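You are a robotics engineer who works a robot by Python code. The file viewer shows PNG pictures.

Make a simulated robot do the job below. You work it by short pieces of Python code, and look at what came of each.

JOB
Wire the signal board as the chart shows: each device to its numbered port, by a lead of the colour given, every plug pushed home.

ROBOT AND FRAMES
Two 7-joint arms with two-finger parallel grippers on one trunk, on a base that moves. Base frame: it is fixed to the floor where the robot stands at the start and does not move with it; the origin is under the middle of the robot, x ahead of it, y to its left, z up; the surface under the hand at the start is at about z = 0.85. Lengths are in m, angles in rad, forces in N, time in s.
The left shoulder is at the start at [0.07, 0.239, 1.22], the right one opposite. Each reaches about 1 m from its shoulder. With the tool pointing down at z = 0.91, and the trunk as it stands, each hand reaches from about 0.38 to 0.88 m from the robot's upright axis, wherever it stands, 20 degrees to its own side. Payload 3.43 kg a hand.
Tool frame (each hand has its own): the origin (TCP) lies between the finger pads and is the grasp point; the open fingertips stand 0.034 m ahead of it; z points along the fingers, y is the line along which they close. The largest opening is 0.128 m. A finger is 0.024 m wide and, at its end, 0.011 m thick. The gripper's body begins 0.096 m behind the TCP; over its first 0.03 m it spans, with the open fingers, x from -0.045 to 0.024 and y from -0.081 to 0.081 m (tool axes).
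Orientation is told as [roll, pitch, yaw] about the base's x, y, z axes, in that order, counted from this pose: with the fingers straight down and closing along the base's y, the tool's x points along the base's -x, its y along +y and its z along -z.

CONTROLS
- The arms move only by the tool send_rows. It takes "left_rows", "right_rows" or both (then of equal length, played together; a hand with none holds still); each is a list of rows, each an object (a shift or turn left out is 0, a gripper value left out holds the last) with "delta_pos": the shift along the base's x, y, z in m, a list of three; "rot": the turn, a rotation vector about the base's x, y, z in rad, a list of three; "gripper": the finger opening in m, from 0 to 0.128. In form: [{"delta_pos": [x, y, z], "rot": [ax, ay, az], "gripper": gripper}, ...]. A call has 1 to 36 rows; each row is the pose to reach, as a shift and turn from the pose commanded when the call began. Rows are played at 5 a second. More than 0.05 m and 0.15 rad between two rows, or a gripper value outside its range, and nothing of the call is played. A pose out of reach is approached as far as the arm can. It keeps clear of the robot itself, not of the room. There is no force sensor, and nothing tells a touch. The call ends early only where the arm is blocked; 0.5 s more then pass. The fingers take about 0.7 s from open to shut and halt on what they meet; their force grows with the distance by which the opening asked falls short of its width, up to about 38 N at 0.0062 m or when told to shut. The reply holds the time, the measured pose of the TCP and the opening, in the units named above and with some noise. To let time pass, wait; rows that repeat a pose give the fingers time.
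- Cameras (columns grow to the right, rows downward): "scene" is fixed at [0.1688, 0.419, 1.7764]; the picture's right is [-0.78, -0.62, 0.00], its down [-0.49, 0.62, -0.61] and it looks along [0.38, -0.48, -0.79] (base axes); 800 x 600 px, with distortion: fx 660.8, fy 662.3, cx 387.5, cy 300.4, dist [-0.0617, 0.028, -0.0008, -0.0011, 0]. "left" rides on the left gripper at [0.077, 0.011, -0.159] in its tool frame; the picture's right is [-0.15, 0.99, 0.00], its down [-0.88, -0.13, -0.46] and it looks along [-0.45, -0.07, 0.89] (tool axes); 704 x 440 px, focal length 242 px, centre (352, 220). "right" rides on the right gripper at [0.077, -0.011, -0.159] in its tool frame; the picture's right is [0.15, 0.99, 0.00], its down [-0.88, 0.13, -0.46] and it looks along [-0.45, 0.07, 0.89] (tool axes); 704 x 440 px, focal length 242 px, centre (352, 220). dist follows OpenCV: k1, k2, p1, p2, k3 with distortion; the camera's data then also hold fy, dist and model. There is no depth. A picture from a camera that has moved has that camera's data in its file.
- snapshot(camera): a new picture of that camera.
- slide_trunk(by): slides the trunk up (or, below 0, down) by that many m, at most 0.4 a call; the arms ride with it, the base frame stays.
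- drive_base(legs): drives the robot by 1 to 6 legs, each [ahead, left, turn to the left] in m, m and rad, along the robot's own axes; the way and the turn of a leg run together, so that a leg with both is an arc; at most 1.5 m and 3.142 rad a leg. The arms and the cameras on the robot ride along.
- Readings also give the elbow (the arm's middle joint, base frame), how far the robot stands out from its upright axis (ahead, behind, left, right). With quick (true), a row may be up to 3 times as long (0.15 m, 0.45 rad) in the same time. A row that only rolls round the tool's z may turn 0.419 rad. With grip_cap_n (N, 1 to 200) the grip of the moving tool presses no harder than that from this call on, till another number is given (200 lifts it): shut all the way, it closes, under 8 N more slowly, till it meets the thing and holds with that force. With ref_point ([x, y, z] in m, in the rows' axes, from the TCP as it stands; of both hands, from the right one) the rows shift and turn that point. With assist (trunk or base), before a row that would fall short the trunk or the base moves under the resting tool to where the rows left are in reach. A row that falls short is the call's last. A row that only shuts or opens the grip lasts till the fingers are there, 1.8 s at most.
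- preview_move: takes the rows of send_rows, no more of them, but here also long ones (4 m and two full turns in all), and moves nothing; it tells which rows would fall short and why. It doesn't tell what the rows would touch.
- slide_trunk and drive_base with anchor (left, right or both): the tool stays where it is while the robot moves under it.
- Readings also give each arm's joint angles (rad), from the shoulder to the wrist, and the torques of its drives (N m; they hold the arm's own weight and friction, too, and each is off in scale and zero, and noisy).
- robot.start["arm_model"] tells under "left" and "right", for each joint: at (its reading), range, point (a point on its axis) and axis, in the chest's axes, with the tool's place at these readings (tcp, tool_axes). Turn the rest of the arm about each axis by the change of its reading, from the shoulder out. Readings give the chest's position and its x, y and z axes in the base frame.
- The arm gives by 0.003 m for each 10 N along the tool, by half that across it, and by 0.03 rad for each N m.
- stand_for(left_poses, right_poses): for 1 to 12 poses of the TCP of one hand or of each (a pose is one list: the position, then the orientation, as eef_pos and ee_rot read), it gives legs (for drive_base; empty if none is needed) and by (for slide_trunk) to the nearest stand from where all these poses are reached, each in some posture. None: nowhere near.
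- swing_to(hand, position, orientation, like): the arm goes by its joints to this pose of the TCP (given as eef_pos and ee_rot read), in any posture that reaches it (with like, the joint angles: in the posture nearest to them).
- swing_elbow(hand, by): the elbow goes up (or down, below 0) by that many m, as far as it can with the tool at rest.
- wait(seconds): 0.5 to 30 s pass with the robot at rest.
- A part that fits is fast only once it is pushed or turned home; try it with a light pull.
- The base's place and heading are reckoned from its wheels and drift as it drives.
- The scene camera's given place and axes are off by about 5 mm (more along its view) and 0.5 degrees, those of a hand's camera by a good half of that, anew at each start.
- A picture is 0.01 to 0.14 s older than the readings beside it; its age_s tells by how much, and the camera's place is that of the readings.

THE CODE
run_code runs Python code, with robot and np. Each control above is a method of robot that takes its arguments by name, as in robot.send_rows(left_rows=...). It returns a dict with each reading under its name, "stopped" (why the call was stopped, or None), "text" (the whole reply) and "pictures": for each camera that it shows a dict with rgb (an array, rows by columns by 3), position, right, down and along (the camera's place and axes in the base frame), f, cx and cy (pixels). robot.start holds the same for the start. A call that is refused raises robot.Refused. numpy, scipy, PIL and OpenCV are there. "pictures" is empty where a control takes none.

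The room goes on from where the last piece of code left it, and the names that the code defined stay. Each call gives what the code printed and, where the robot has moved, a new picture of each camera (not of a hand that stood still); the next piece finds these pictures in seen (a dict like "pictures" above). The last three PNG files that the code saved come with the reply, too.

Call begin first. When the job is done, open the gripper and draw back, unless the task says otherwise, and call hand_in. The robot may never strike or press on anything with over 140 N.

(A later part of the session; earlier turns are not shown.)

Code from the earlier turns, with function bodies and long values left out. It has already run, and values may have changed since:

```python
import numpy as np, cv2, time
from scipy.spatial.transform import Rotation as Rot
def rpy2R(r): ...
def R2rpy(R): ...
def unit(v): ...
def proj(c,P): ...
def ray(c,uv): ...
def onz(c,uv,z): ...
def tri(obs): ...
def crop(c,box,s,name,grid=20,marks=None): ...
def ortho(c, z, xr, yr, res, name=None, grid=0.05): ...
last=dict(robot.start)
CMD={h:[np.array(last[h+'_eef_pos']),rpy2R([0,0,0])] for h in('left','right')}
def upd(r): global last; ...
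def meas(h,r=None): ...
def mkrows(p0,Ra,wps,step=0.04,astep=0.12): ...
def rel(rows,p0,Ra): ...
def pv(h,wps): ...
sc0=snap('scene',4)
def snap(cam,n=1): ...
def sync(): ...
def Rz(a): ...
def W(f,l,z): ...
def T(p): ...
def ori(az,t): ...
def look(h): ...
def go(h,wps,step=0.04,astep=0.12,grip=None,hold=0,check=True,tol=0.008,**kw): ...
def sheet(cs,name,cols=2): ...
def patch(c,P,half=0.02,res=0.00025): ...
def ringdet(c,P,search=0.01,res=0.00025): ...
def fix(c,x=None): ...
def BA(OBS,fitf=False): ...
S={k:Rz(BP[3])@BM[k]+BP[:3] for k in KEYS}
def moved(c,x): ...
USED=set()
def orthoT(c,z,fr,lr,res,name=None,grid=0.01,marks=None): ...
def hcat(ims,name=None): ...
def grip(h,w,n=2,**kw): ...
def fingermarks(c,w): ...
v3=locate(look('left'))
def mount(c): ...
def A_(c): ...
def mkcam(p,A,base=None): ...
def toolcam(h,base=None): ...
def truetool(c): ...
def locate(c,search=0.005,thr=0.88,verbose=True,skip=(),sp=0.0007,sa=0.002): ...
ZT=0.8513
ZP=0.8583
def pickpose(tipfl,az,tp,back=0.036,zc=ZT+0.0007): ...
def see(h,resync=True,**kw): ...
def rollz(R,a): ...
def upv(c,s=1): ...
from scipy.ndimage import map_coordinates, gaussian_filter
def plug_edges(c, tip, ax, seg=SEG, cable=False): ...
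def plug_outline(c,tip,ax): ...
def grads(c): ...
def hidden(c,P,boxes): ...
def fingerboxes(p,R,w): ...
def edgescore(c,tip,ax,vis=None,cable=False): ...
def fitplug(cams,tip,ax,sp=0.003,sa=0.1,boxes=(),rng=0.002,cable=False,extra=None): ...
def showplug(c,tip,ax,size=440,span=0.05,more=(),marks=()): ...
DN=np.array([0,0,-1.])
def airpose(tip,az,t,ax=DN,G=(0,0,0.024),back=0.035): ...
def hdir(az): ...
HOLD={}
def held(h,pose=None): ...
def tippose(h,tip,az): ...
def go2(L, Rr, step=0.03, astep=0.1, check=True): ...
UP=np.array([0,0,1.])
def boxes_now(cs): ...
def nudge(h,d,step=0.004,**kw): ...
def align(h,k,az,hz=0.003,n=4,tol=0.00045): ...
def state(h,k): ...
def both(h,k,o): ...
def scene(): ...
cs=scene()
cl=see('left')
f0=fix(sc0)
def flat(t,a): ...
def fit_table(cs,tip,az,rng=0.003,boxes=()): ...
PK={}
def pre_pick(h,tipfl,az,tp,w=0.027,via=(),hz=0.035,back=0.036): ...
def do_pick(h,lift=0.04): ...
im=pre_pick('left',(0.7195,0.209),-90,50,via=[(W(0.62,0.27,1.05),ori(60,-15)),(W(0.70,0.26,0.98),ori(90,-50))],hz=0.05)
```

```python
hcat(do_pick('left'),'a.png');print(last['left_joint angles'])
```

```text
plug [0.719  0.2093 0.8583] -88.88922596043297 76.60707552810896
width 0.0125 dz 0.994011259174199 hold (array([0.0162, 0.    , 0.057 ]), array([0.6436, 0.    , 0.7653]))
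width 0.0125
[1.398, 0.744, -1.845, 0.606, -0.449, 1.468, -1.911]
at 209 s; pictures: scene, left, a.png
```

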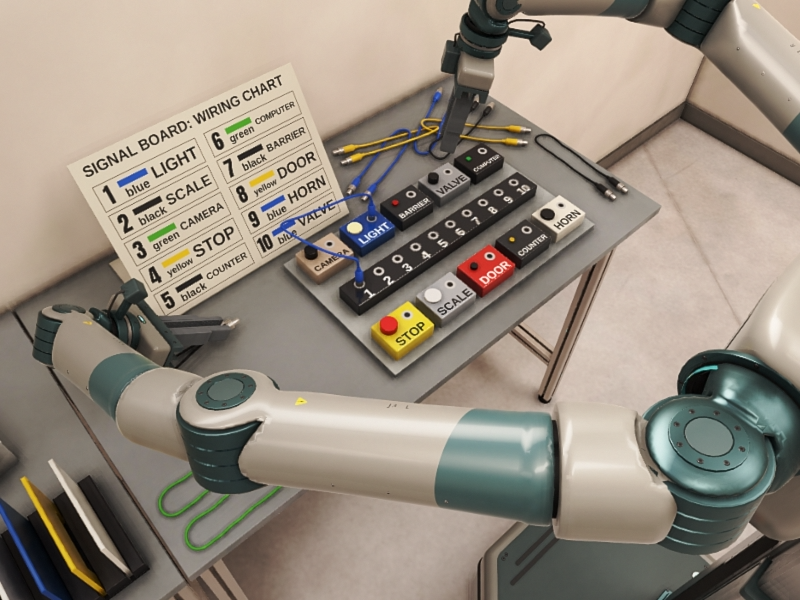

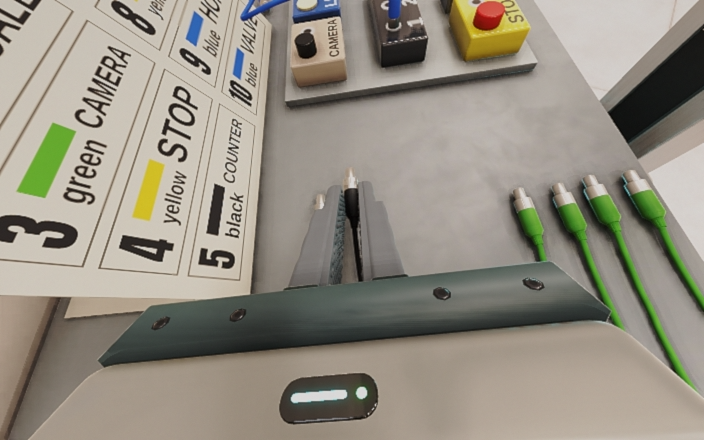

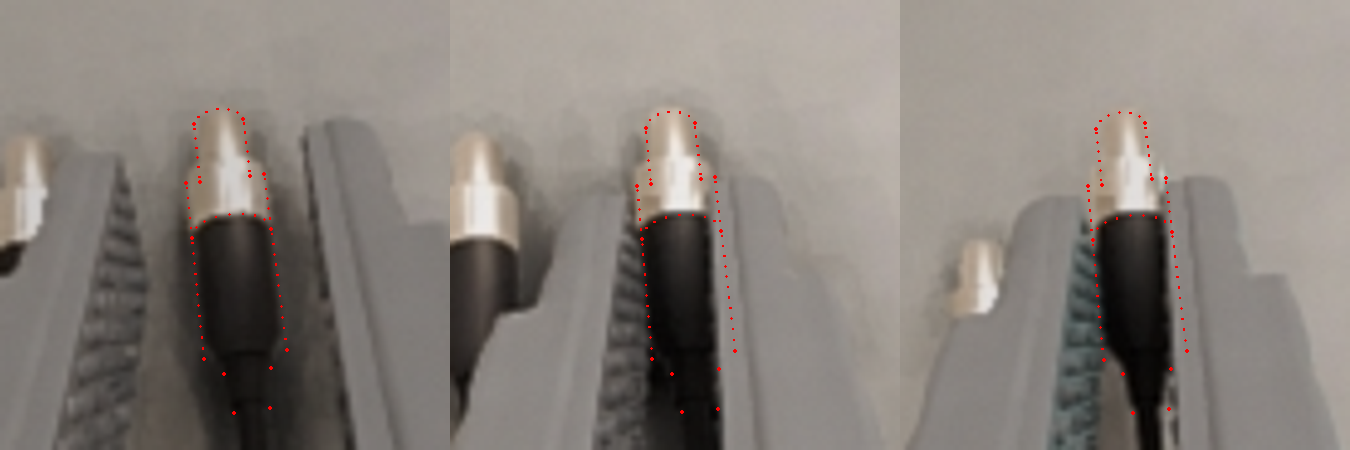

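```python
def cmask(c,col):
    im=c['rgb'].astype(np.float32);r,g,b=im[...,0],im[...,1],im[...,2];v=im.max(2)+1
    if col=='blue': m=((b-r)/v-0.25)/0.2
    if col=='green': m=((g-np.maximum(r,b))/v-0.1)/0.12
    if col=='yellow': m=np.minimum(((g-b)/v-0.33)/0.15,(g/v-0.6)/0.1)
    if col=='black': m=(95-v)/35
    return np.clip(m,0,1)
def find_hang(cs,col,ctr,half=(0.07,0.07,0.03),st=0.003):
    g=np.stack(np.meshgrid(*[np.arange(-h,h+1e-6,st) for h in half],indexing='ij'),-1).reshape(-1,3)+ctr
    sc=np.zeros(len(g))
    for c in cs:
        m=cmask(c,col);n=unit(np.cross(DN,ctr-c['position']))
        def sm(pts):
            o=0
            for s,r in pts:
                u=proj(c,g+UP*s+n*r);o=o+map_coordinates(m,u.T[::-1],order=1,cval=0)
            return o/len(pts)
        ins=sm([(s,r) for s in(0.028,0.035,0.042) for r in(-.004,0,.004)])
        out=sm([(s,r) for s in(0.028,0.036,0.044,0.06) for r in(-.011,.011)]+[(0.016,0),(0.014,0.003),(0.014,-0.003),(0.017,0)])
        sc+=ins*(1-out)
    i=sc.argmax();return g[i],sc[i]/len(cs)
HG={}
def view_hang(h,col,ctr,azs,t=35,dist=0.13,dz=0.06):
    cs=[]
    for az in azs:
        go(h,[(ctr-hdir(az)*dist+UP*dz,ori(az,t))],grip=0.09)
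        if not cs: upd(robot.wait(seconds=1.5))
        cs.append(see(h,verbose=False))
    t0,s0=find_hang(cs,col,ctr)
    tip,ax,sc=fitplug(cs,t0,DN)
    print('hang',T(tip),T(ax),'score',round(s0,2),round(sc,1),'rings',[len(c['ob']) for c in cs])
    HG.update(cs=cs,tip=tip,ax=ax)
    return [showplug(c,tip,ax,450,0.06) for c in cs]
Rp=CMD['left'][1]
go('left',[(W(0.70,0.28,1.05),Rp),(W(0.66,0.27,1.30),Rp),(W(0.62,0.2,1.37),ori(45,-10))],step=0.025,astep=0.08)
go('left',[(W(0.57,0.02,1.38),ori(-10,40))],step=0.02,astep=0.08)
print(last['left_joint angles'])
ims=view_hang('right','black',W(0.60,0.02,1.0),(80,45))
hcat(ims,'a.png')
```

```text
[2.498, 0.73, -1.815, 2.014, -1.414, 1.306, -2.033]
hang [0.6584 0.0396 0.9843] [-0.0396 -0.0034 -0.9992] score 0.76 187.1 rings [7, 10]
at 233 s; pictures: scene, right, left, a.png
```

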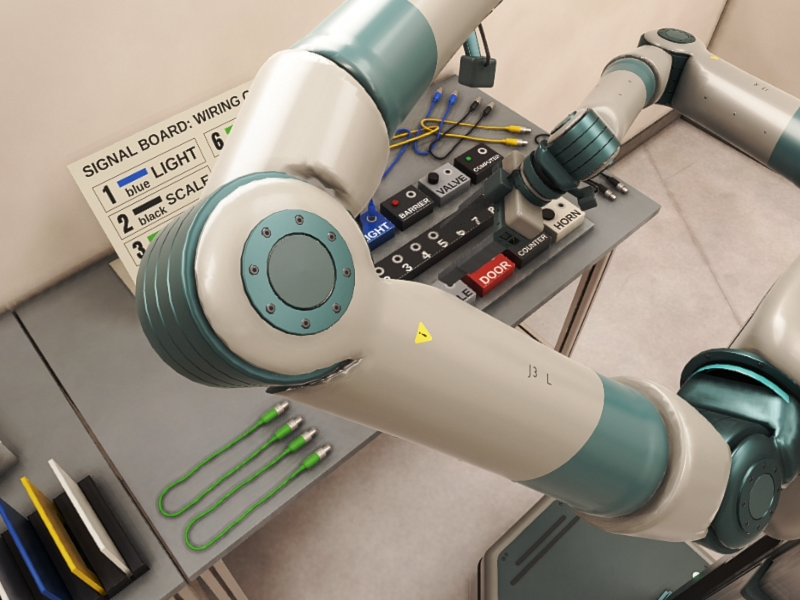

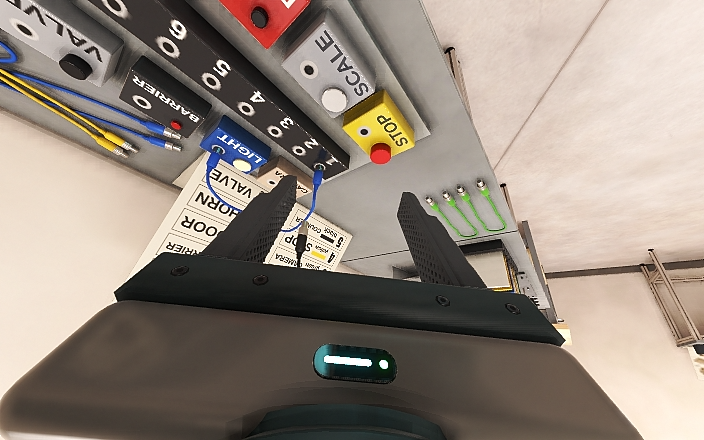

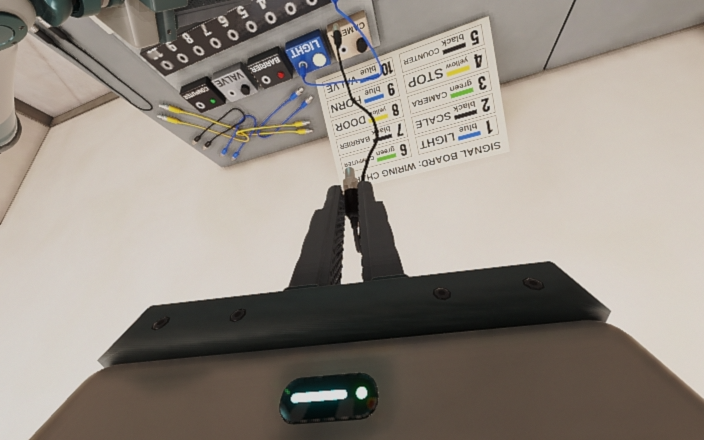

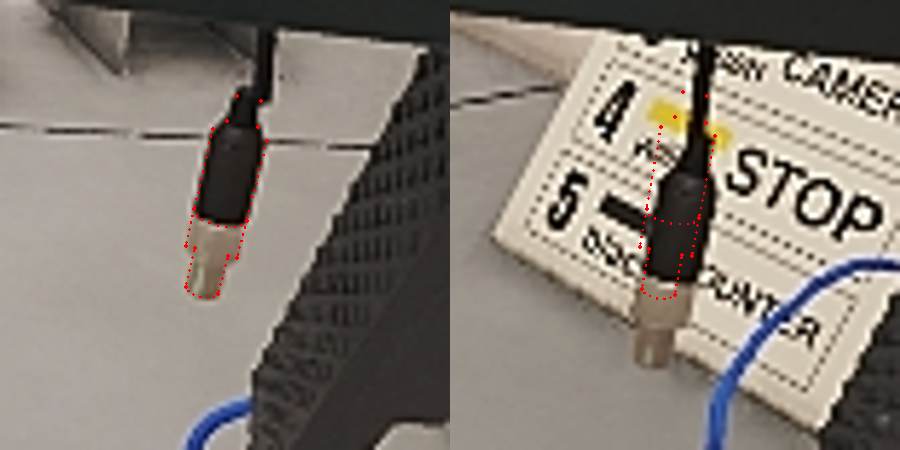

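```python
ims=[]
for i in range(6):
    c=see('right',verbose=False);ims.append(showplug(c,HG['tip'],HG['ax'],300,0.07))
hcat(ims,'a.png')
```

```text
at 240 s; pictures: scene, a.png
```

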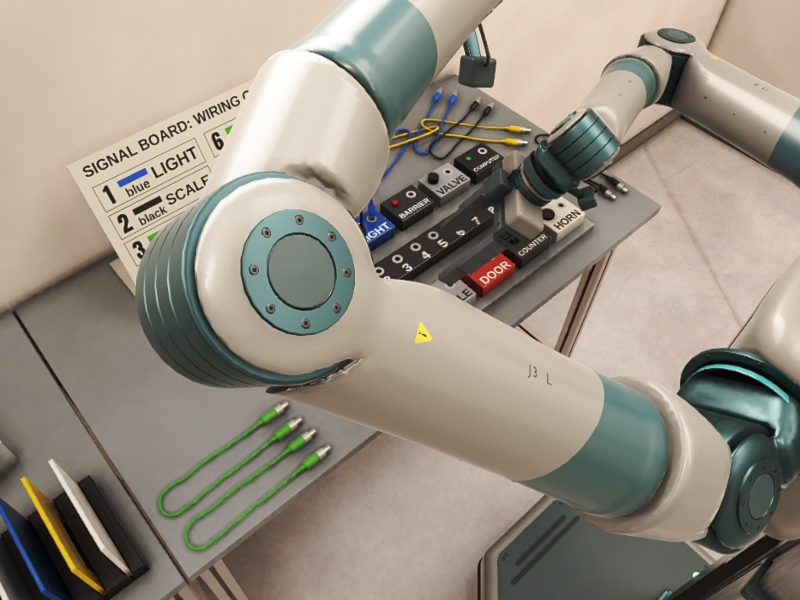

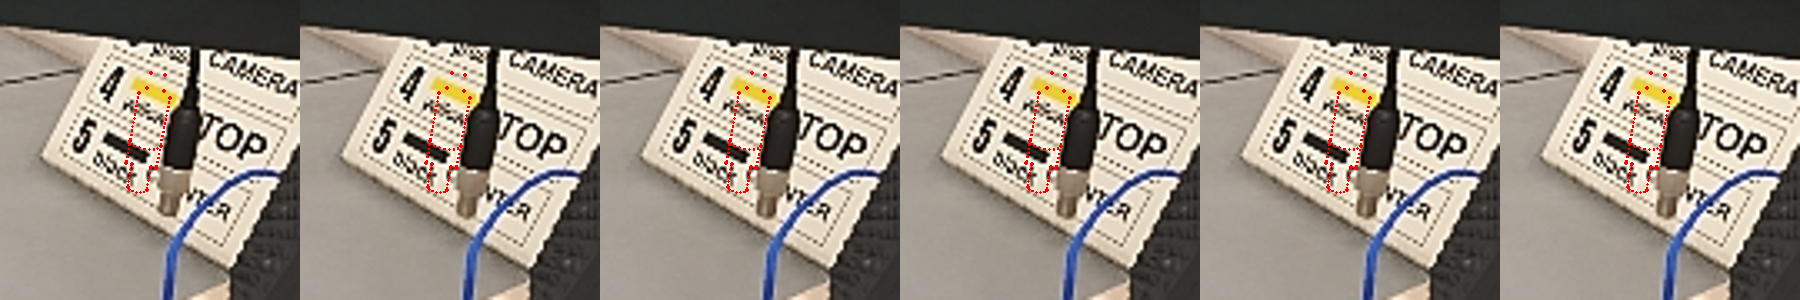

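```python
def settle(h,ctr,n=14):
    prev=None;ok=0
    for i in range(n):
        c=look(h);u=proj(fix(c),ctr+UP*0.03).astype(int)
        im=cv2.GaussianBlur(c['rgb'].astype(np.float32),(0,0),1.0)[max(0,u[1]-70):u[1]+60,max(0,u[0]-80):u[0]+80]
        im=im/im.mean()*128
        if prev is not None and prev.shape==im.shape:
            d=np.sort(np.abs(im-prev).max(2).ravel())[-30]
            ok=ok+1 if d<14 else 0
            if ok>=2: break
        prev=im
    print('settled after',i,round(float(d),1))
def view_hang(h,col,ctr,azs,t=35,dist=0.13,dz=0.06,half=(0.07,0.07,0.035)):
    cs=[]
    for az in azs:
        go(h,[(ctr-hdir(az)*dist+UP*dz,ori(az,t))],grip=0.11,step=0.025,astep=0.08)
        settle(h,ctr)
        cs.append(see(h,verbose=False))
    t0,s0=find_hang(cs,col,ctr,half)
    tip,ax,sc=fitplug(cs,t0,DN)
    print('hang',T(tip),T(ax),'score',round(s0,2),round(sc,1),'rings',[len(c['ob']) for c in cs])
    HG.update(cs=cs,tip=tip,ax=ax)
    return [showplug(c,tip,ax,450,0.06) for c in cs]
go('left',[(W(0.55,0.02,1.40),ori(-10,40))],step=0.005)
ims=view_hang('right','black',W(0.62,0.02,1.0),(50,85))
hcat(ims,'a.png')
```

```text
settled after 2 6.9
settled after 3 11.5
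hang [0.6211 0.0045 1.0124] [-0.0382  0.0008 -0.9993] score 0.96 240.1 rings [8, 6]
at 250 s; pictures: scene, right, left, a.png
```

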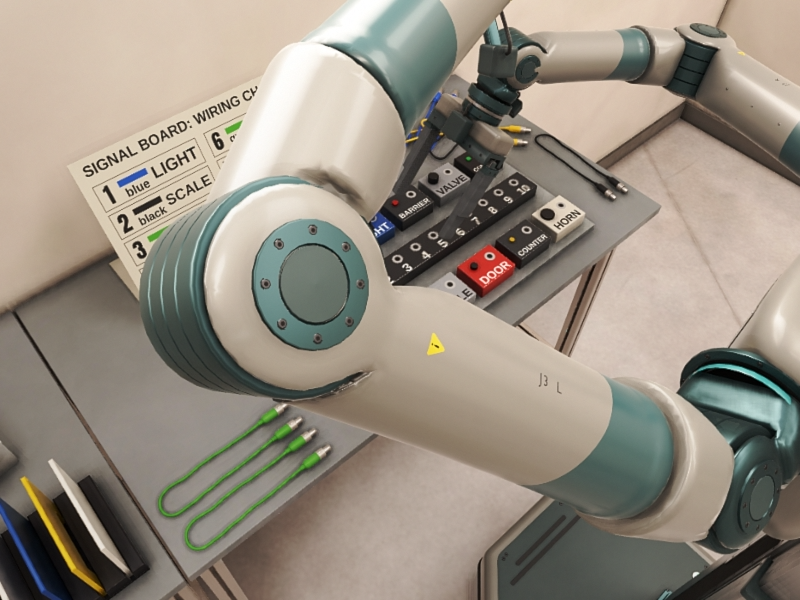

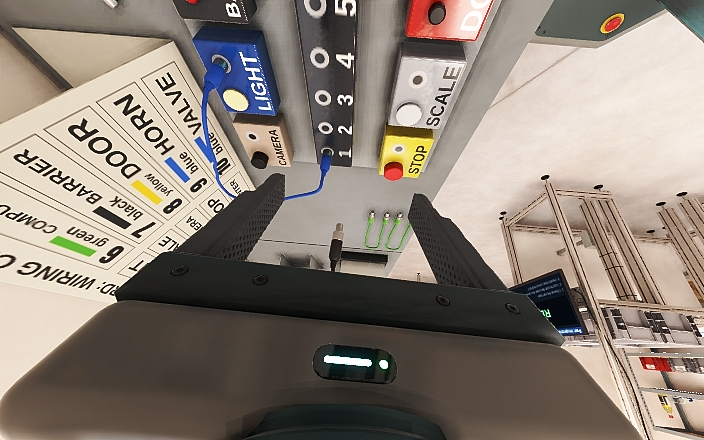

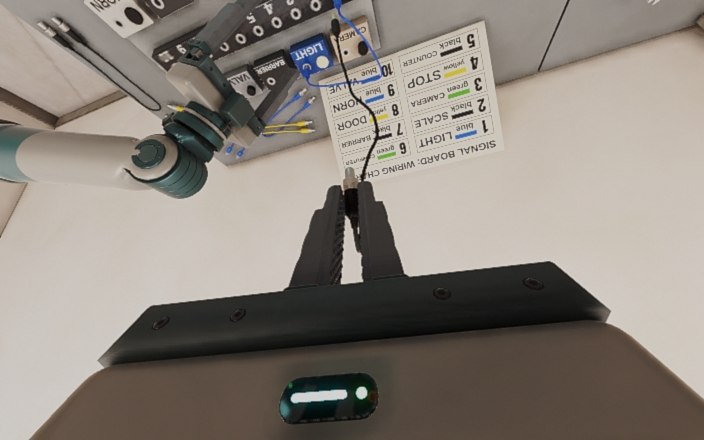

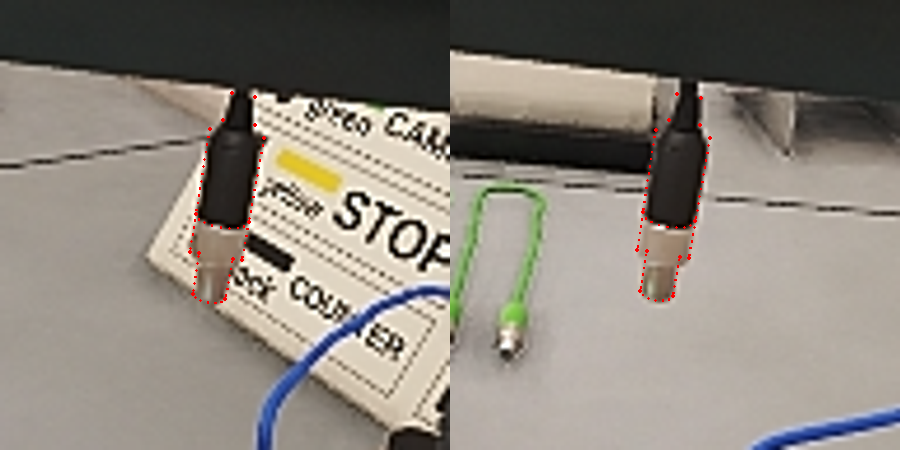

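```python
def airpose(tip,az,t,ax=DN,G=(0,0,0.024),back=0.035):
    R=Rot.from_rotvec(np.cross(DN,ax)).as_matrix()@ori(az,t);return tip-ax*back-R@np.array(G),R
def air_grasp(h,az,t=35,back=0.035):
    cs=list(HG['cs']);tip=HG['tip'];ax=unit(HG['ax']+DN)
    pa,Ra=airpose(tip,az,t,ax,back=back)
    go(h,[(pa-hdir(az)*0.05,Ra)],grip=0.05,step=0.02)
    cs.append(see(h,verbose=False))
    tip,ax,sc=fitplug(cs,tip,ax,rng=0.001,sa=0.05)
    pa,Ra=airpose(tip,az,t,unit(ax+DN),back=back)
    go(h,[(pa,Ra)],step=0.012)
    c=see(h,verbose=False);cs.append(c)
    tip,ax,sc=fitplug(cs,tip,ax,rng=0.001,sa=0.05)
    t1,a1,_=fitplug([c],tip,ax,rng=0.002,sp=0.001,sa=0.03)
    ims=[showplug(c,t1,a1,450,0.04,more=[(tip,ax)])]
    p,R=truetool(c);tt=R.T@(t1-p);aa=R.T@ax
    print('plug',T(tip),T(ax),'single-view shift',T(t1-tip)*1000,'in tool',tt,aa)
    if np.linalg.norm(t1-tip)>0.003: hcat(ims,'a.png');raise RuntimeError('plug moved')
    yb=(tt-aa*back)[1]
    if abs(yb)>0.001: nudge(h,R[:,1]*yb)
    grip(h,0.02,1);grip(h,0.0,3);w=last[h+'_width']
    HOLD[h]=(tt*[1,0,1],unit(aa*[1,0,1]))
    c=see(h,verbose=False);ims.append(showplug(c,*held(h),450,0.04));print('width',w)
    if not 0.0105<w<0.0145: hcat(ims,'a.png');raise RuntimeError('bad grip')
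    return ims
ims=air_grasp('right',85);hcat(ims,'a.png')
go('left',[(W(0.53,0.06,1.32),ori(-10,40))],step=0.02)
go2(tippose('left',W(0.52,0.10,1.12),0),tippose('right',W(0.66,0.0,1.02),88),step=0.02)
go2(tippose('left',W(0.50,0.03,1.0),0),tippose('right',S['2']+UP*0.07,88),step=0.02)
```

```text
plug [0.6212 0.0046 1.0121] [-0.0405 -0.0031 -0.9992] single-view shift [-0.0221  0.1786 -0.2245] in tool [0.0209 0.0006 0.0538] [0.5759 0.0187 0.8173]
width 0.0124
PREVIEW left hand would fall short: row 7, 8 (row 7: joint 4 at its end (1 is at the shoulder); short by 0.008 m and 0.017 rad; the last pose is in reach with the trunk moved by -0.05 m; with assist the robot looks for a place from which the rows are in reach)
Traceback (most recent call last):
  File "code44", line 28, in <module>
    go2(tippose('left',W(0.52,0.10,1.12),0),tippose('right',W(0.66,0.0,1.02),88),step=0.02)
    ~~~^^^^^^^^^^^^^^^^^^^^^^^^^^^^^^^^^^^^^^^^^^^^^^^^^^^^^^^^^^^^^^^^^^^^^^^^^^^^^^^^^^^^
  File "code27", line 25, in go2
    if check and 'every row is in reach' not in t: print('PREVIEW',t);raise RuntimeError('preview')
                                                                      ^^^^^^^^^^^^^^^^^^^^^^^^^^^^^
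RuntimeError: preview
at 258 s; pictures: scene, right, left, a.png
```

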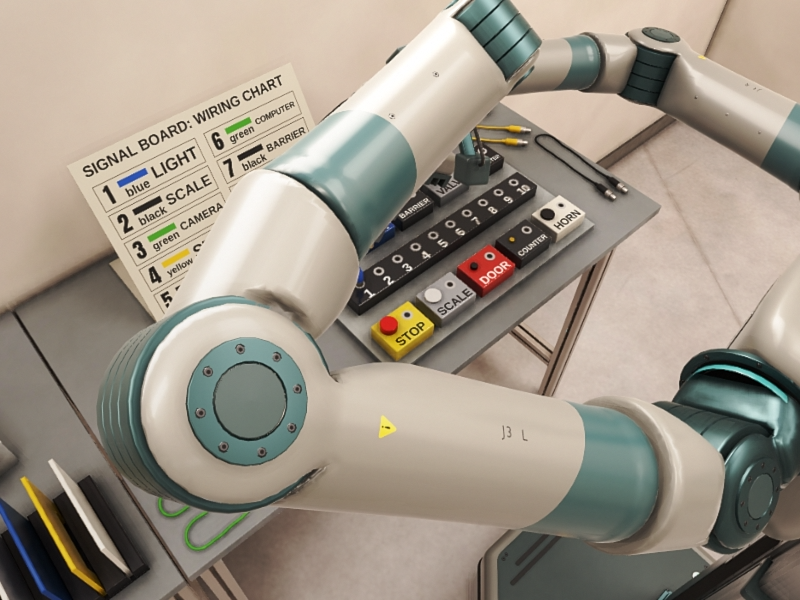

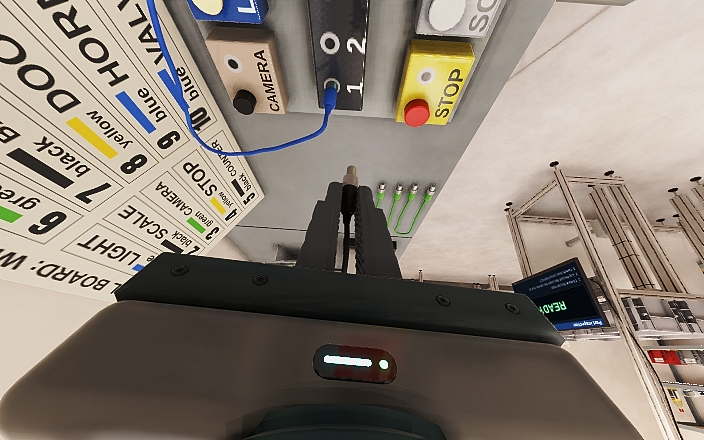

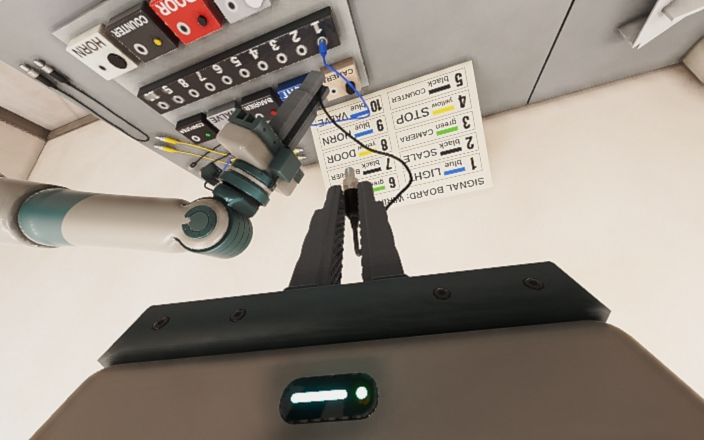

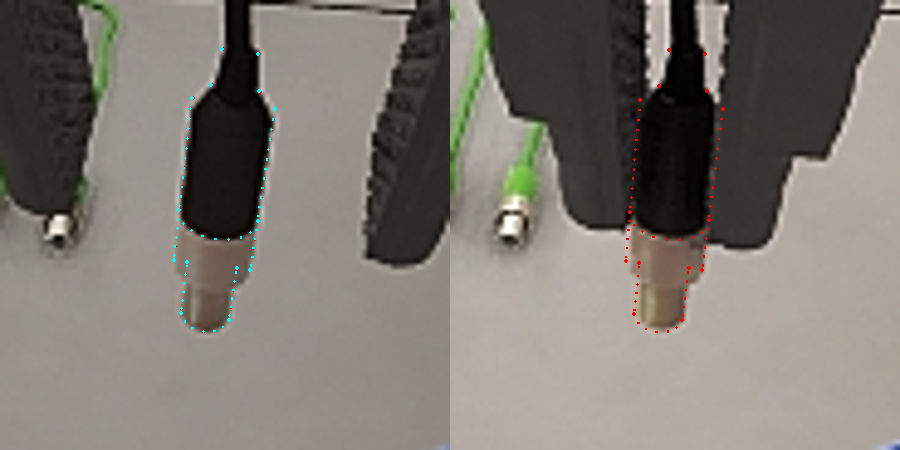

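```python
for az in(-20,0,20): print(az,pv('left',[tippose('left',S['SCALE']+DN*0.012,az)]))
go2(tippose('left',W(0.56,0.12,1.13),-25),tippose('right',W(0.66,0.0,1.02),88),step=0.02)
go2(tippose('left',W(0.53,0.05,1.0),-20),tippose('right',S['2']+UP*0.06,88),step=0.02)
```

```text
-20 every row is in reach
0 every row is in reach
20 every row is in reach
PREVIEW left hand would fall short: row 6, 7, 8 (row 6: joint 4 at its end (1 is at the shoulder); short by 0.009 m and 0.0 rad; the last pose is in reach with the trunk moved by 0.1 m; with assist the robot looks for a place from which the rows are in reach)
Traceback (most recent call last):
  File "code45", line 4, in <module>
    go2(tippose('left',W(0.53,0.05,1.0),-20),tippose('right',S['2']+UP*0.06,88),step=0.02)
    ~~~^^^^^^^^^^^^^^^^^^^^^^^^^^^^^^^^^^^^^^^^^^^^^^^^^^^^^^^^^^^^^^^^^^^^^^^^^^^^^^^^^^^
  File "code27", line 25, in go2
    if check and 'every row is in reach' not in t: print('PREVIEW',t);raise RuntimeError('preview')
                                                                      ^^^^^^^^^^^^^^^^^^^^^^^^^^^^^
RuntimeError: preview
at 261 s; pictures: scene, right, left
```

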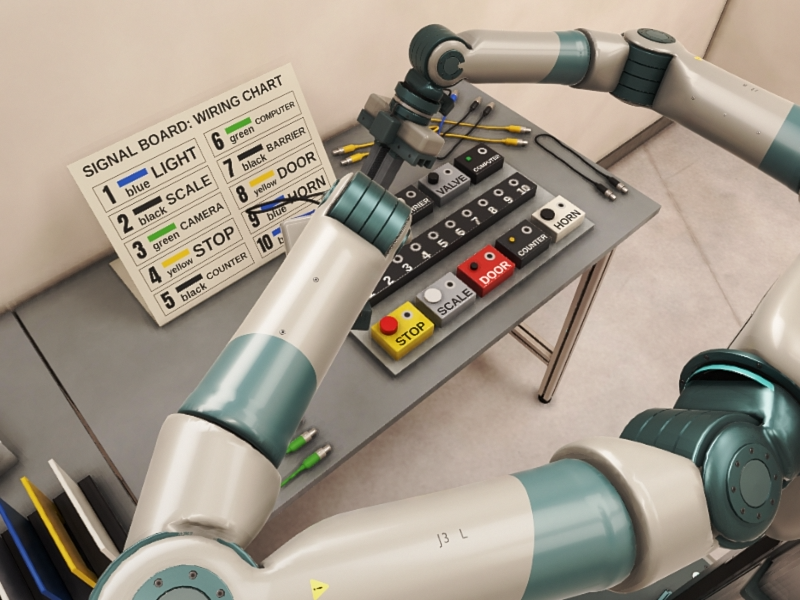

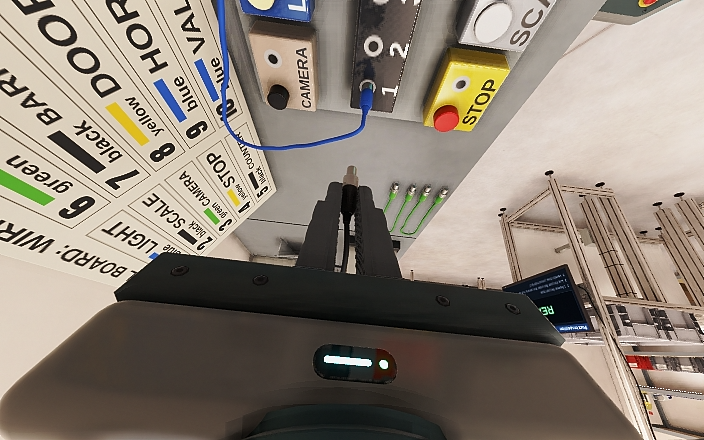

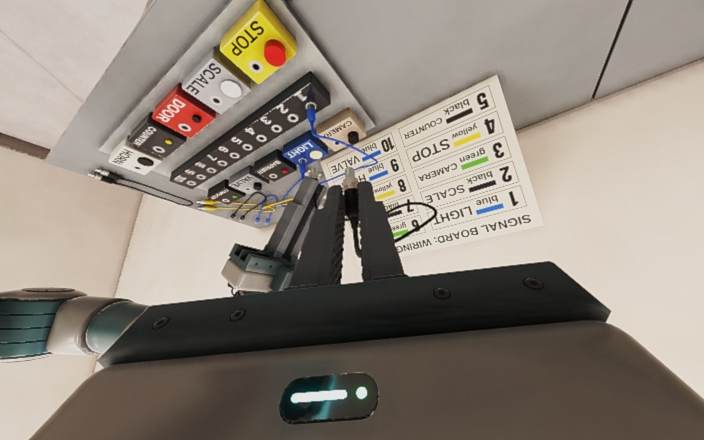

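```python
def insert(h,k,az,other=None,hz=0.003):
    c=align(h,k,az,hz)
    ims=[showplug(c,*held(h),400,0.03,marks=[S[k]])]
    nudge(h,[0,0,-0.0045-(held(h)[0]-S[k])[2]],step=0.002)
    c,t,a=state(h,k);ims.append(showplug(c,t,a,400,0.03,marks=[S[k]]))
    if (t-S[k])[2]>-0.0028:
        print('NOT ENTERED');nudge(h,[0,0,0.006],step=0.003);hcat(ims,'a.png');raise RuntimeError('miss')
    nudge(h,[0,0,-0.0155-(held(h)[0]-S[k])[2]],step=0.002,tol=0.012)
    c,t,a=state(h,k);d=(t-S[k])[2];ims.append(showplug(c,t,a,400,0.03,marks=[S[k]]))
    for i in range(3):
        nudge(h,[0,0,-0.0018],step=0.001,tol=0.014)
        c,t,a=state(h,k);d2=(t-S[k])[2]
        if d2<-0.0108 and abs(d2-d)<0.0003: break
        d=d2
    ims.append(showplug(c,t,a,400,0.03,marks=[S[k]]))
    print('torque',last[h+'_joint torques'])
    return ims
def release(h,k,w=0.027,back=0.05):
    nudge(h,[0,0,0.0025],step=0.0025,tol=0.014)
    grip(h,w);USED.add(k)
    c=see(h,verbose=False);ims=[showplug(c,S[k]+DN*0.012,DN,400,0.03)]
    p,R=CMD[h];go(h,[(p-R[:,2]*back,R)],step=0.012)
    c=see(h,verbose=False);ims.append(showplug(c,S[k]+DN*0.012,DN,400,0.03))
    t,a,sc=fitplug([c],S[k]+DN*0.012,DN,rng=0,sp=0.003,sa=0.005,extra=lambda t,a:0.5*(np.linalg.norm((t-S[k])[:2])/0.0003)**2)
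    print(k,'seated depth',np.round(T(t-S[k])*1000,2))
    return ims
go2(tippose('left',W(0.56,0.02,1.02),-20),tippose('right',S['2']+UP*0.09,88),step=0.02)
go('right',[tippose('right',S['2']+UP*0.02,88)],step=0.015)
cr=see('right');cl=see('left')
hcat([showplug(cr,*held('right'),500,0.06,marks=[S['2']]),showplug(cl,*held('right'),500,0.06,marks=[S['2']]),showplug(cl,*held('left'),500,0.04),showplug(cr,*held('left'),500,0.04)],'a.png')
```

```text
right 6 rings dx [ 1.9 -1.4 -2.5 -0.4 -0.6  0.1] res med 0.11 max 0.14
left 12 rings dx [-1.3  0.9 -0.5 -0.3 -0.2 -0.1] res med 0.06 max 0.08
at 265 s; pictures: scene, right, left, a.png
```

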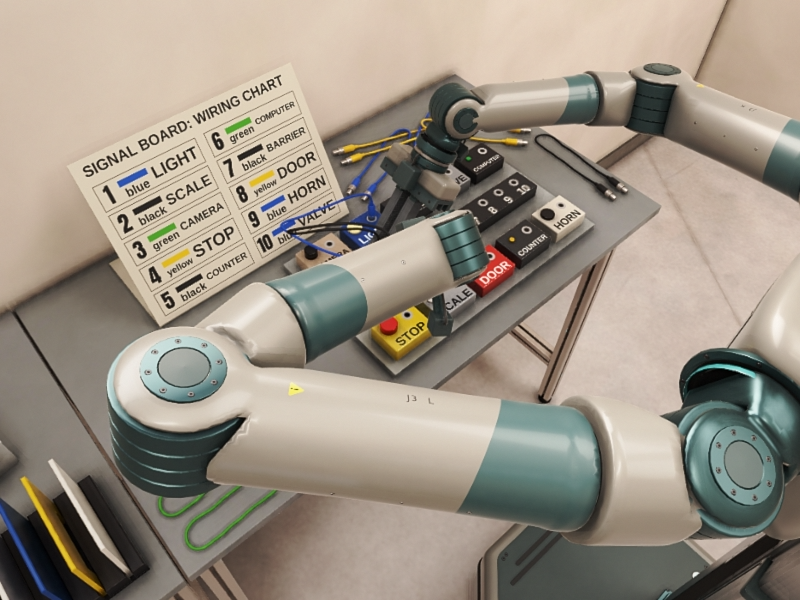

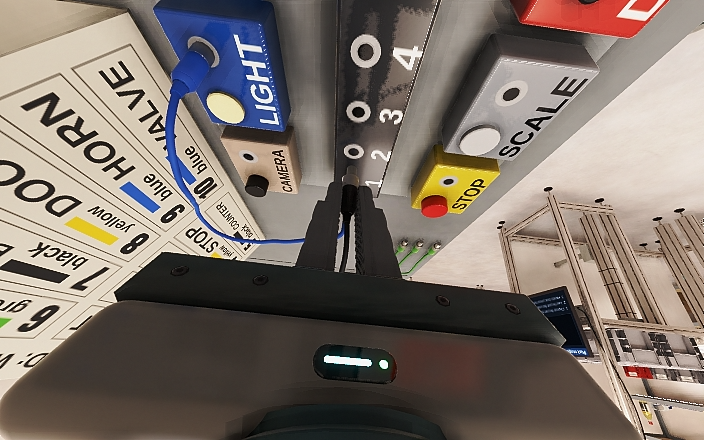

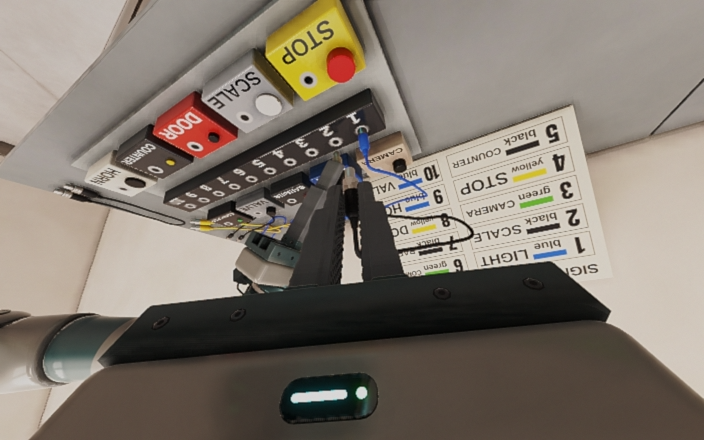

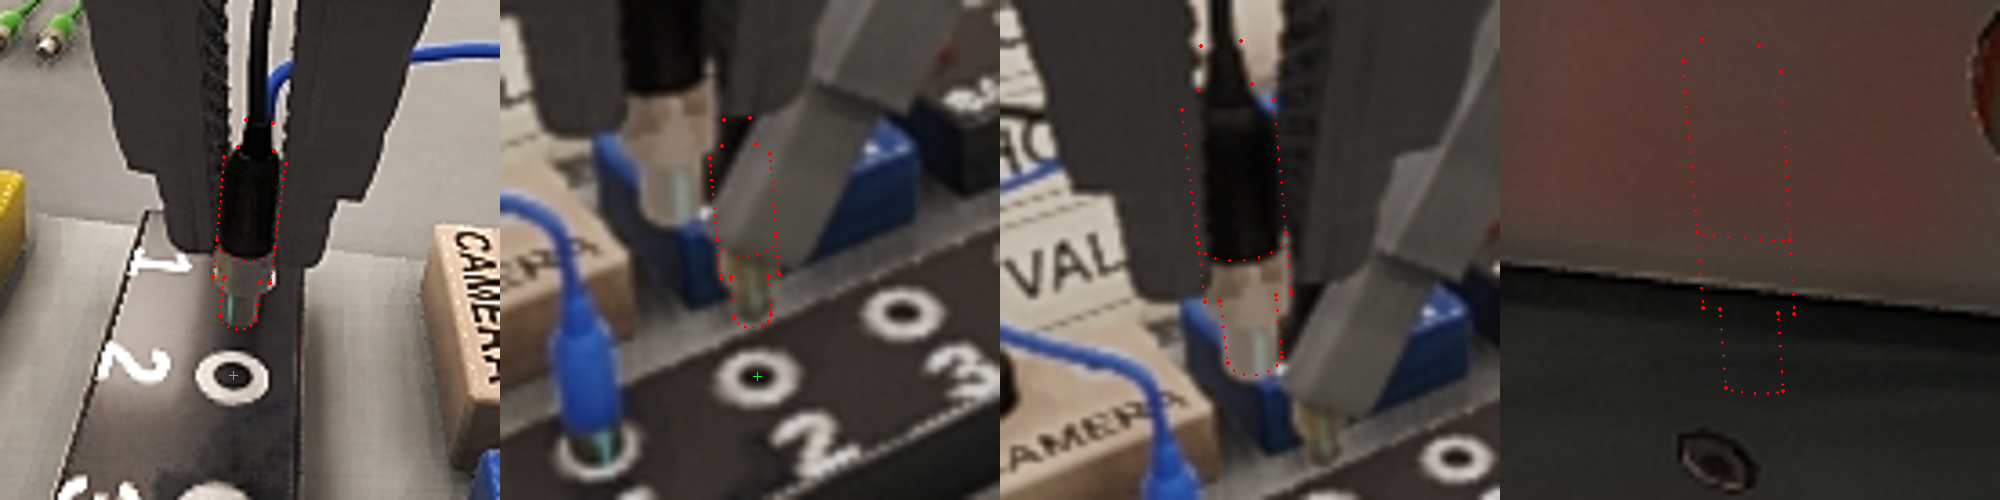

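```python
ims=insert('right','2',88);hcat(ims,'a.png')
```

```text
align 5 [-1.01  0.66  2.98]
align 5 [ 0.34 -0.19  3.02]
5 rings; tip [-0.13  0.38 -2.99] cmd [ 0.34 -0.19 -4.5 ] read [ 1.3  0.1 -2.8] w 0.0124
5 rings; tip [ -0.12   0.38 -11.51] cmd [  0.34  -0.19 -15.5 ] read [  0.3   0.3 -10.3] w 0.0124
5 rings; tip [ -0.12   0.43 -12.67] cmd [  0.34  -0.19 -17.3 ] read [  0.5  -0.2 -12.8] w 0.0124
5 rings; tip [ -0.1    0.44 -12.71] cmd [  0.34  -0.19 -19.1 ] read [  0.5  -0.1 -12.9] w 0.0124
torque [23.17, 1.15, 4.79, -0.6, -1.35, -0.59, -0.24]
at 274 s; pictures: scene, right, a.png
```

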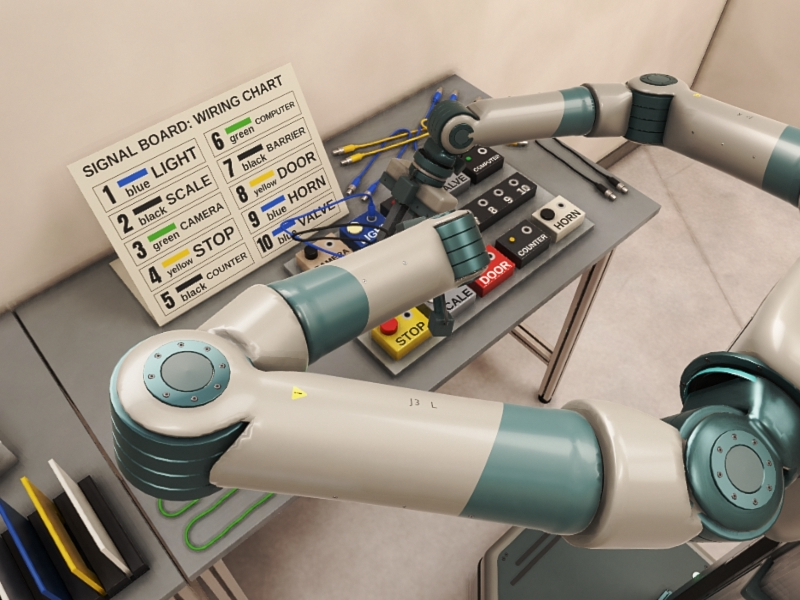

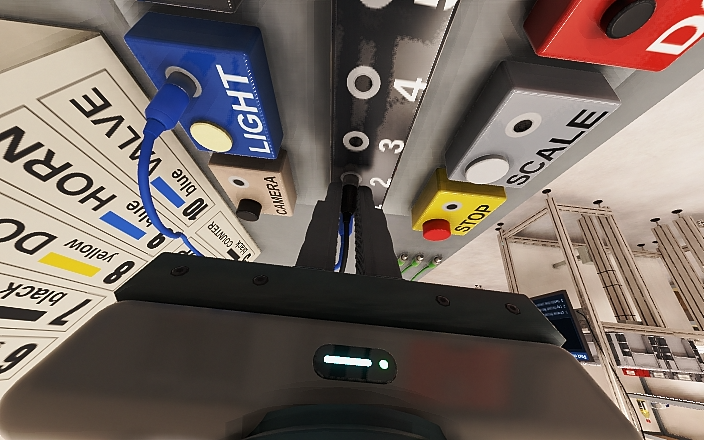

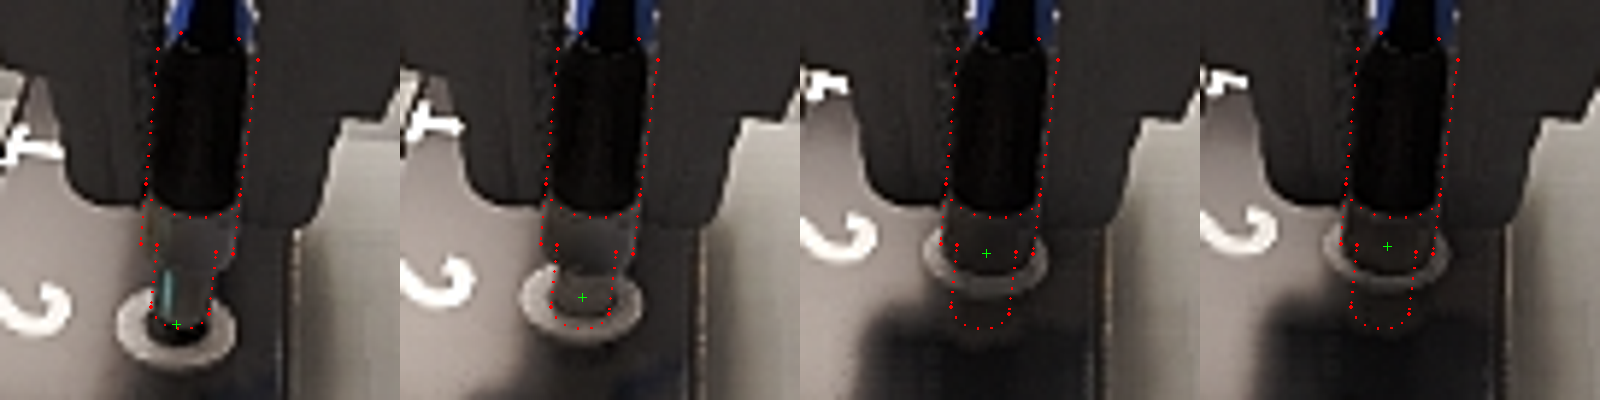

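```python
def refine(h,o,k,show=True):
    c=see(h,verbose=False);c2=see(o,verbose=False)
    bx=boxes_now([c,c2]);t0,a0=held(h)
    t,a,sc=fitplug([c,c2],t0,a0,boxes=bx,sp=0.0015,sa=0.05,rng=0.001)
    p,R=truetool(c);new=(R.T@(t-p),unit(R.T@a*[1,0,1]))
    print('refine',T(t-t0)*1000,T(a),'rings',len(c['ob']),len(c2['ob']),'hold',new)
    return new,[showplug(x,t,a,400,0.04,more=[(t0,a0)],marks=[S[k]]) for x in(c,c2)]
ims=release('right','2')
go('right',[(W(0.63,-0.2,1.03),ori(88,35)),(W(0.60,-0.27,0.99),ori(95,45))],grip=0.1)
go('left',[tippose('left',W(0.55,-0.09,0.98),0),tippose('left',S['SCALE']+UP*0.02,0)],step=0.015)
new,im2=refine('left','right','SCALE');hcat(ims+im2,'a.png')
```

```text
2 seated depth [  0.01   0.04 -12.04]
refine [-0.0035  0.6008 -0.8251] [ 0.002   0.0034 -1.    ] rings 11 12 hold (array([0.0168, 0.0006, 0.0577]), array([0.64  , 0.    , 0.7684]))
at 285 s; pictures: scene, right, left, a.png
```

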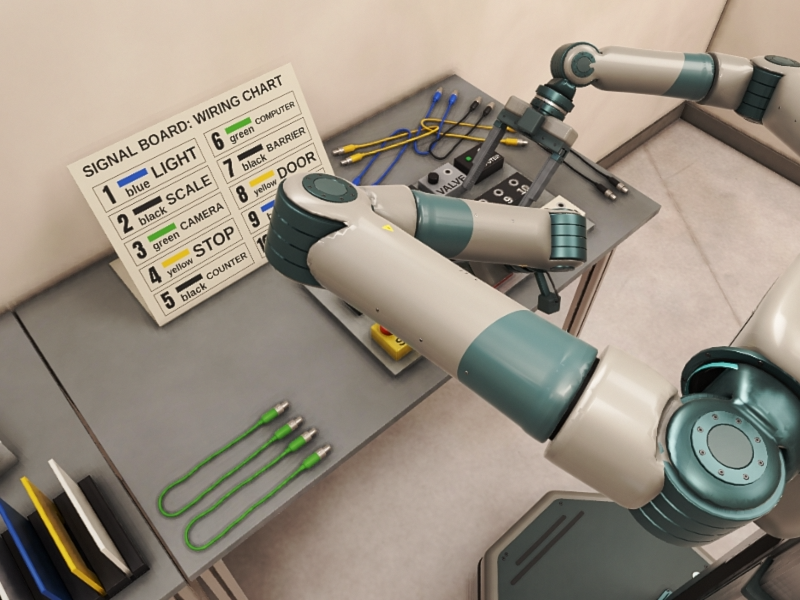

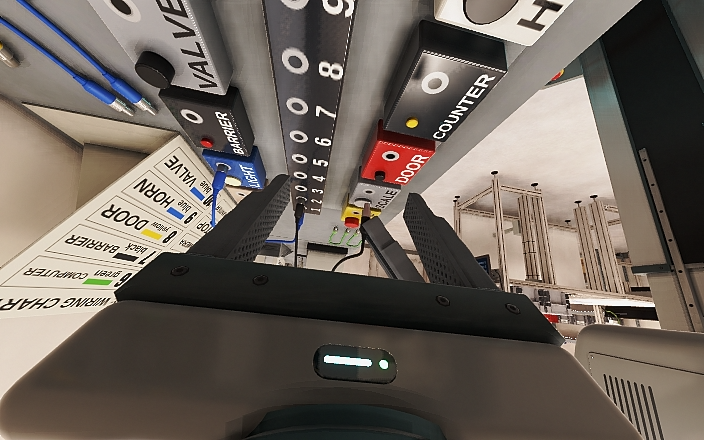

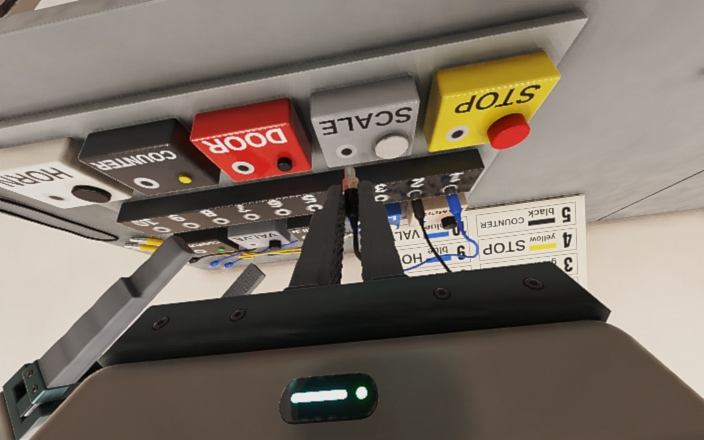

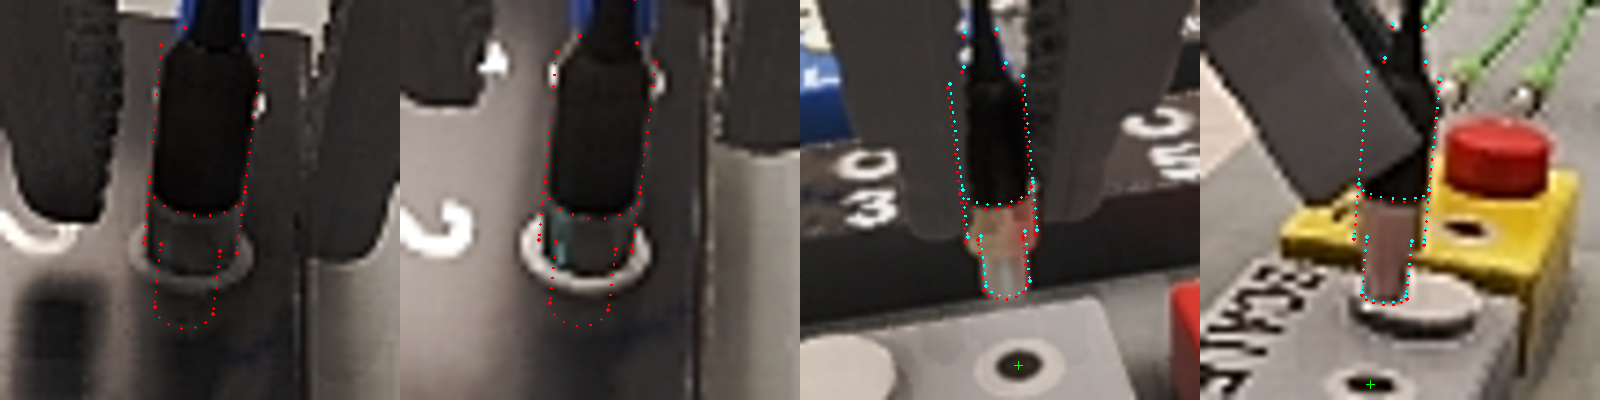

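```python
HOLD['left']=(new[0]*[1,0.3,1],new[1])
ims=insert('left','SCALE',10);hcat(ims,'a.png')
```

```text
align 11 [-0.66 -0.13  3.07]
align 11 [0.63 0.29 3.15]
align 10 [-0.36 -0.36  2.26]
align 11 [0.21 0.29 3.35]
10 rings; tip [ 0.07 -0.22 -3.4 ] cmd [ 0.21  0.29 -4.5 ] read [-0.4 -0.8 -3.4] w 0.0124
10 rings; tip [  0.17  -0.19 -11.89] cmd [  0.21   0.29 -15.5 ] read [  0.6  -1.9 -12.5] w 0.0124
10 rings; tip [  0.19  -0.22 -11.91] cmd [  0.21   0.29 -17.3 ] read [  0.6  -1.8 -12.5] w 0.0124
torque [17.69, 0.57, 5.25, 1.55, 0.89, -1.49, -0.02]
at 295 s; pictures: scene, left, a.png
```

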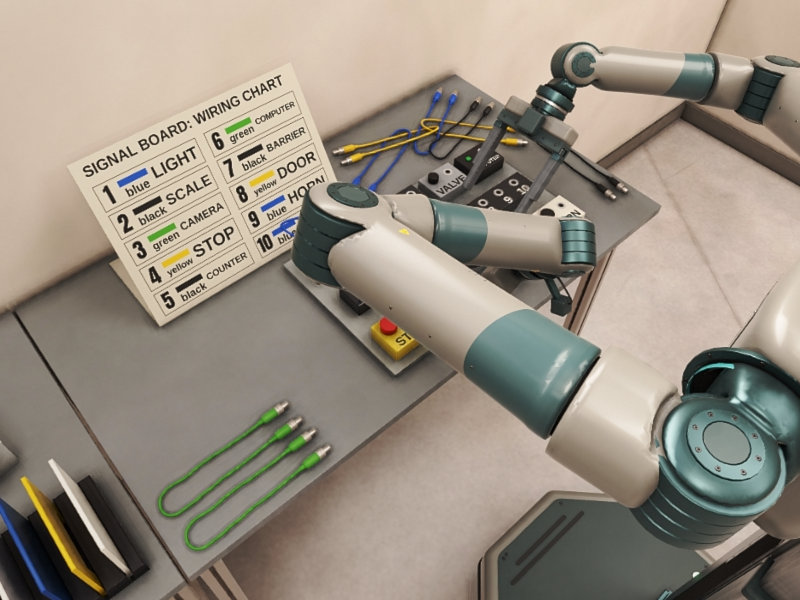

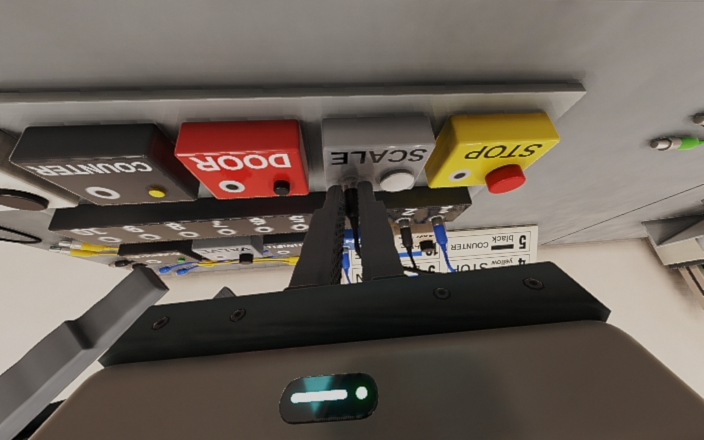

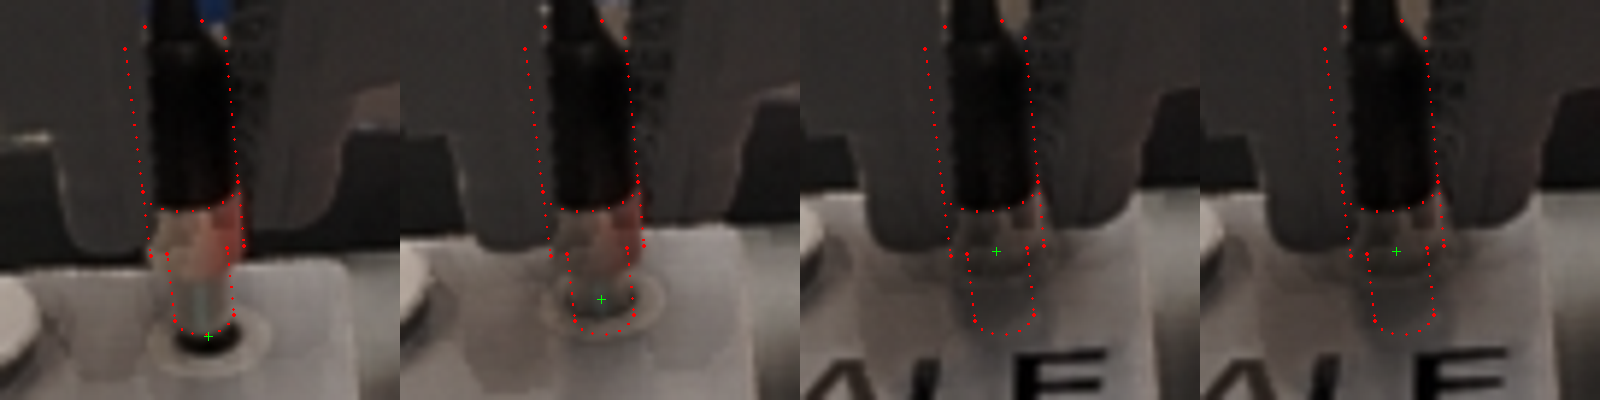

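```python
ims=release('left','SCALE',back=0.06)
go('right',[(W(0.60,-0.33,1.08),ori(88,35))])
go('left',[(W(0.50,-0.12,1.12),ori(0,20))],step=0.02)
cr=see('right');cl=see('left')
hcat(ims+[upv(cr).crop((200,140,550,440)).resize((700,600))],'a.png')
```

```text
SCALE seated depth [ -0.01  -0.05 -11.46]
right 11 rings dx [ 1.8  0.5  1.2 -0.9  0.3 -0.3] res med 0.05 max 0.11
left 11 rings dx [-0.4  0.7  0.3 -0.1  0.5 -0.2] res med 0.07 max 0.14
at 303 s; pictures: scene, right, left, a.png
```

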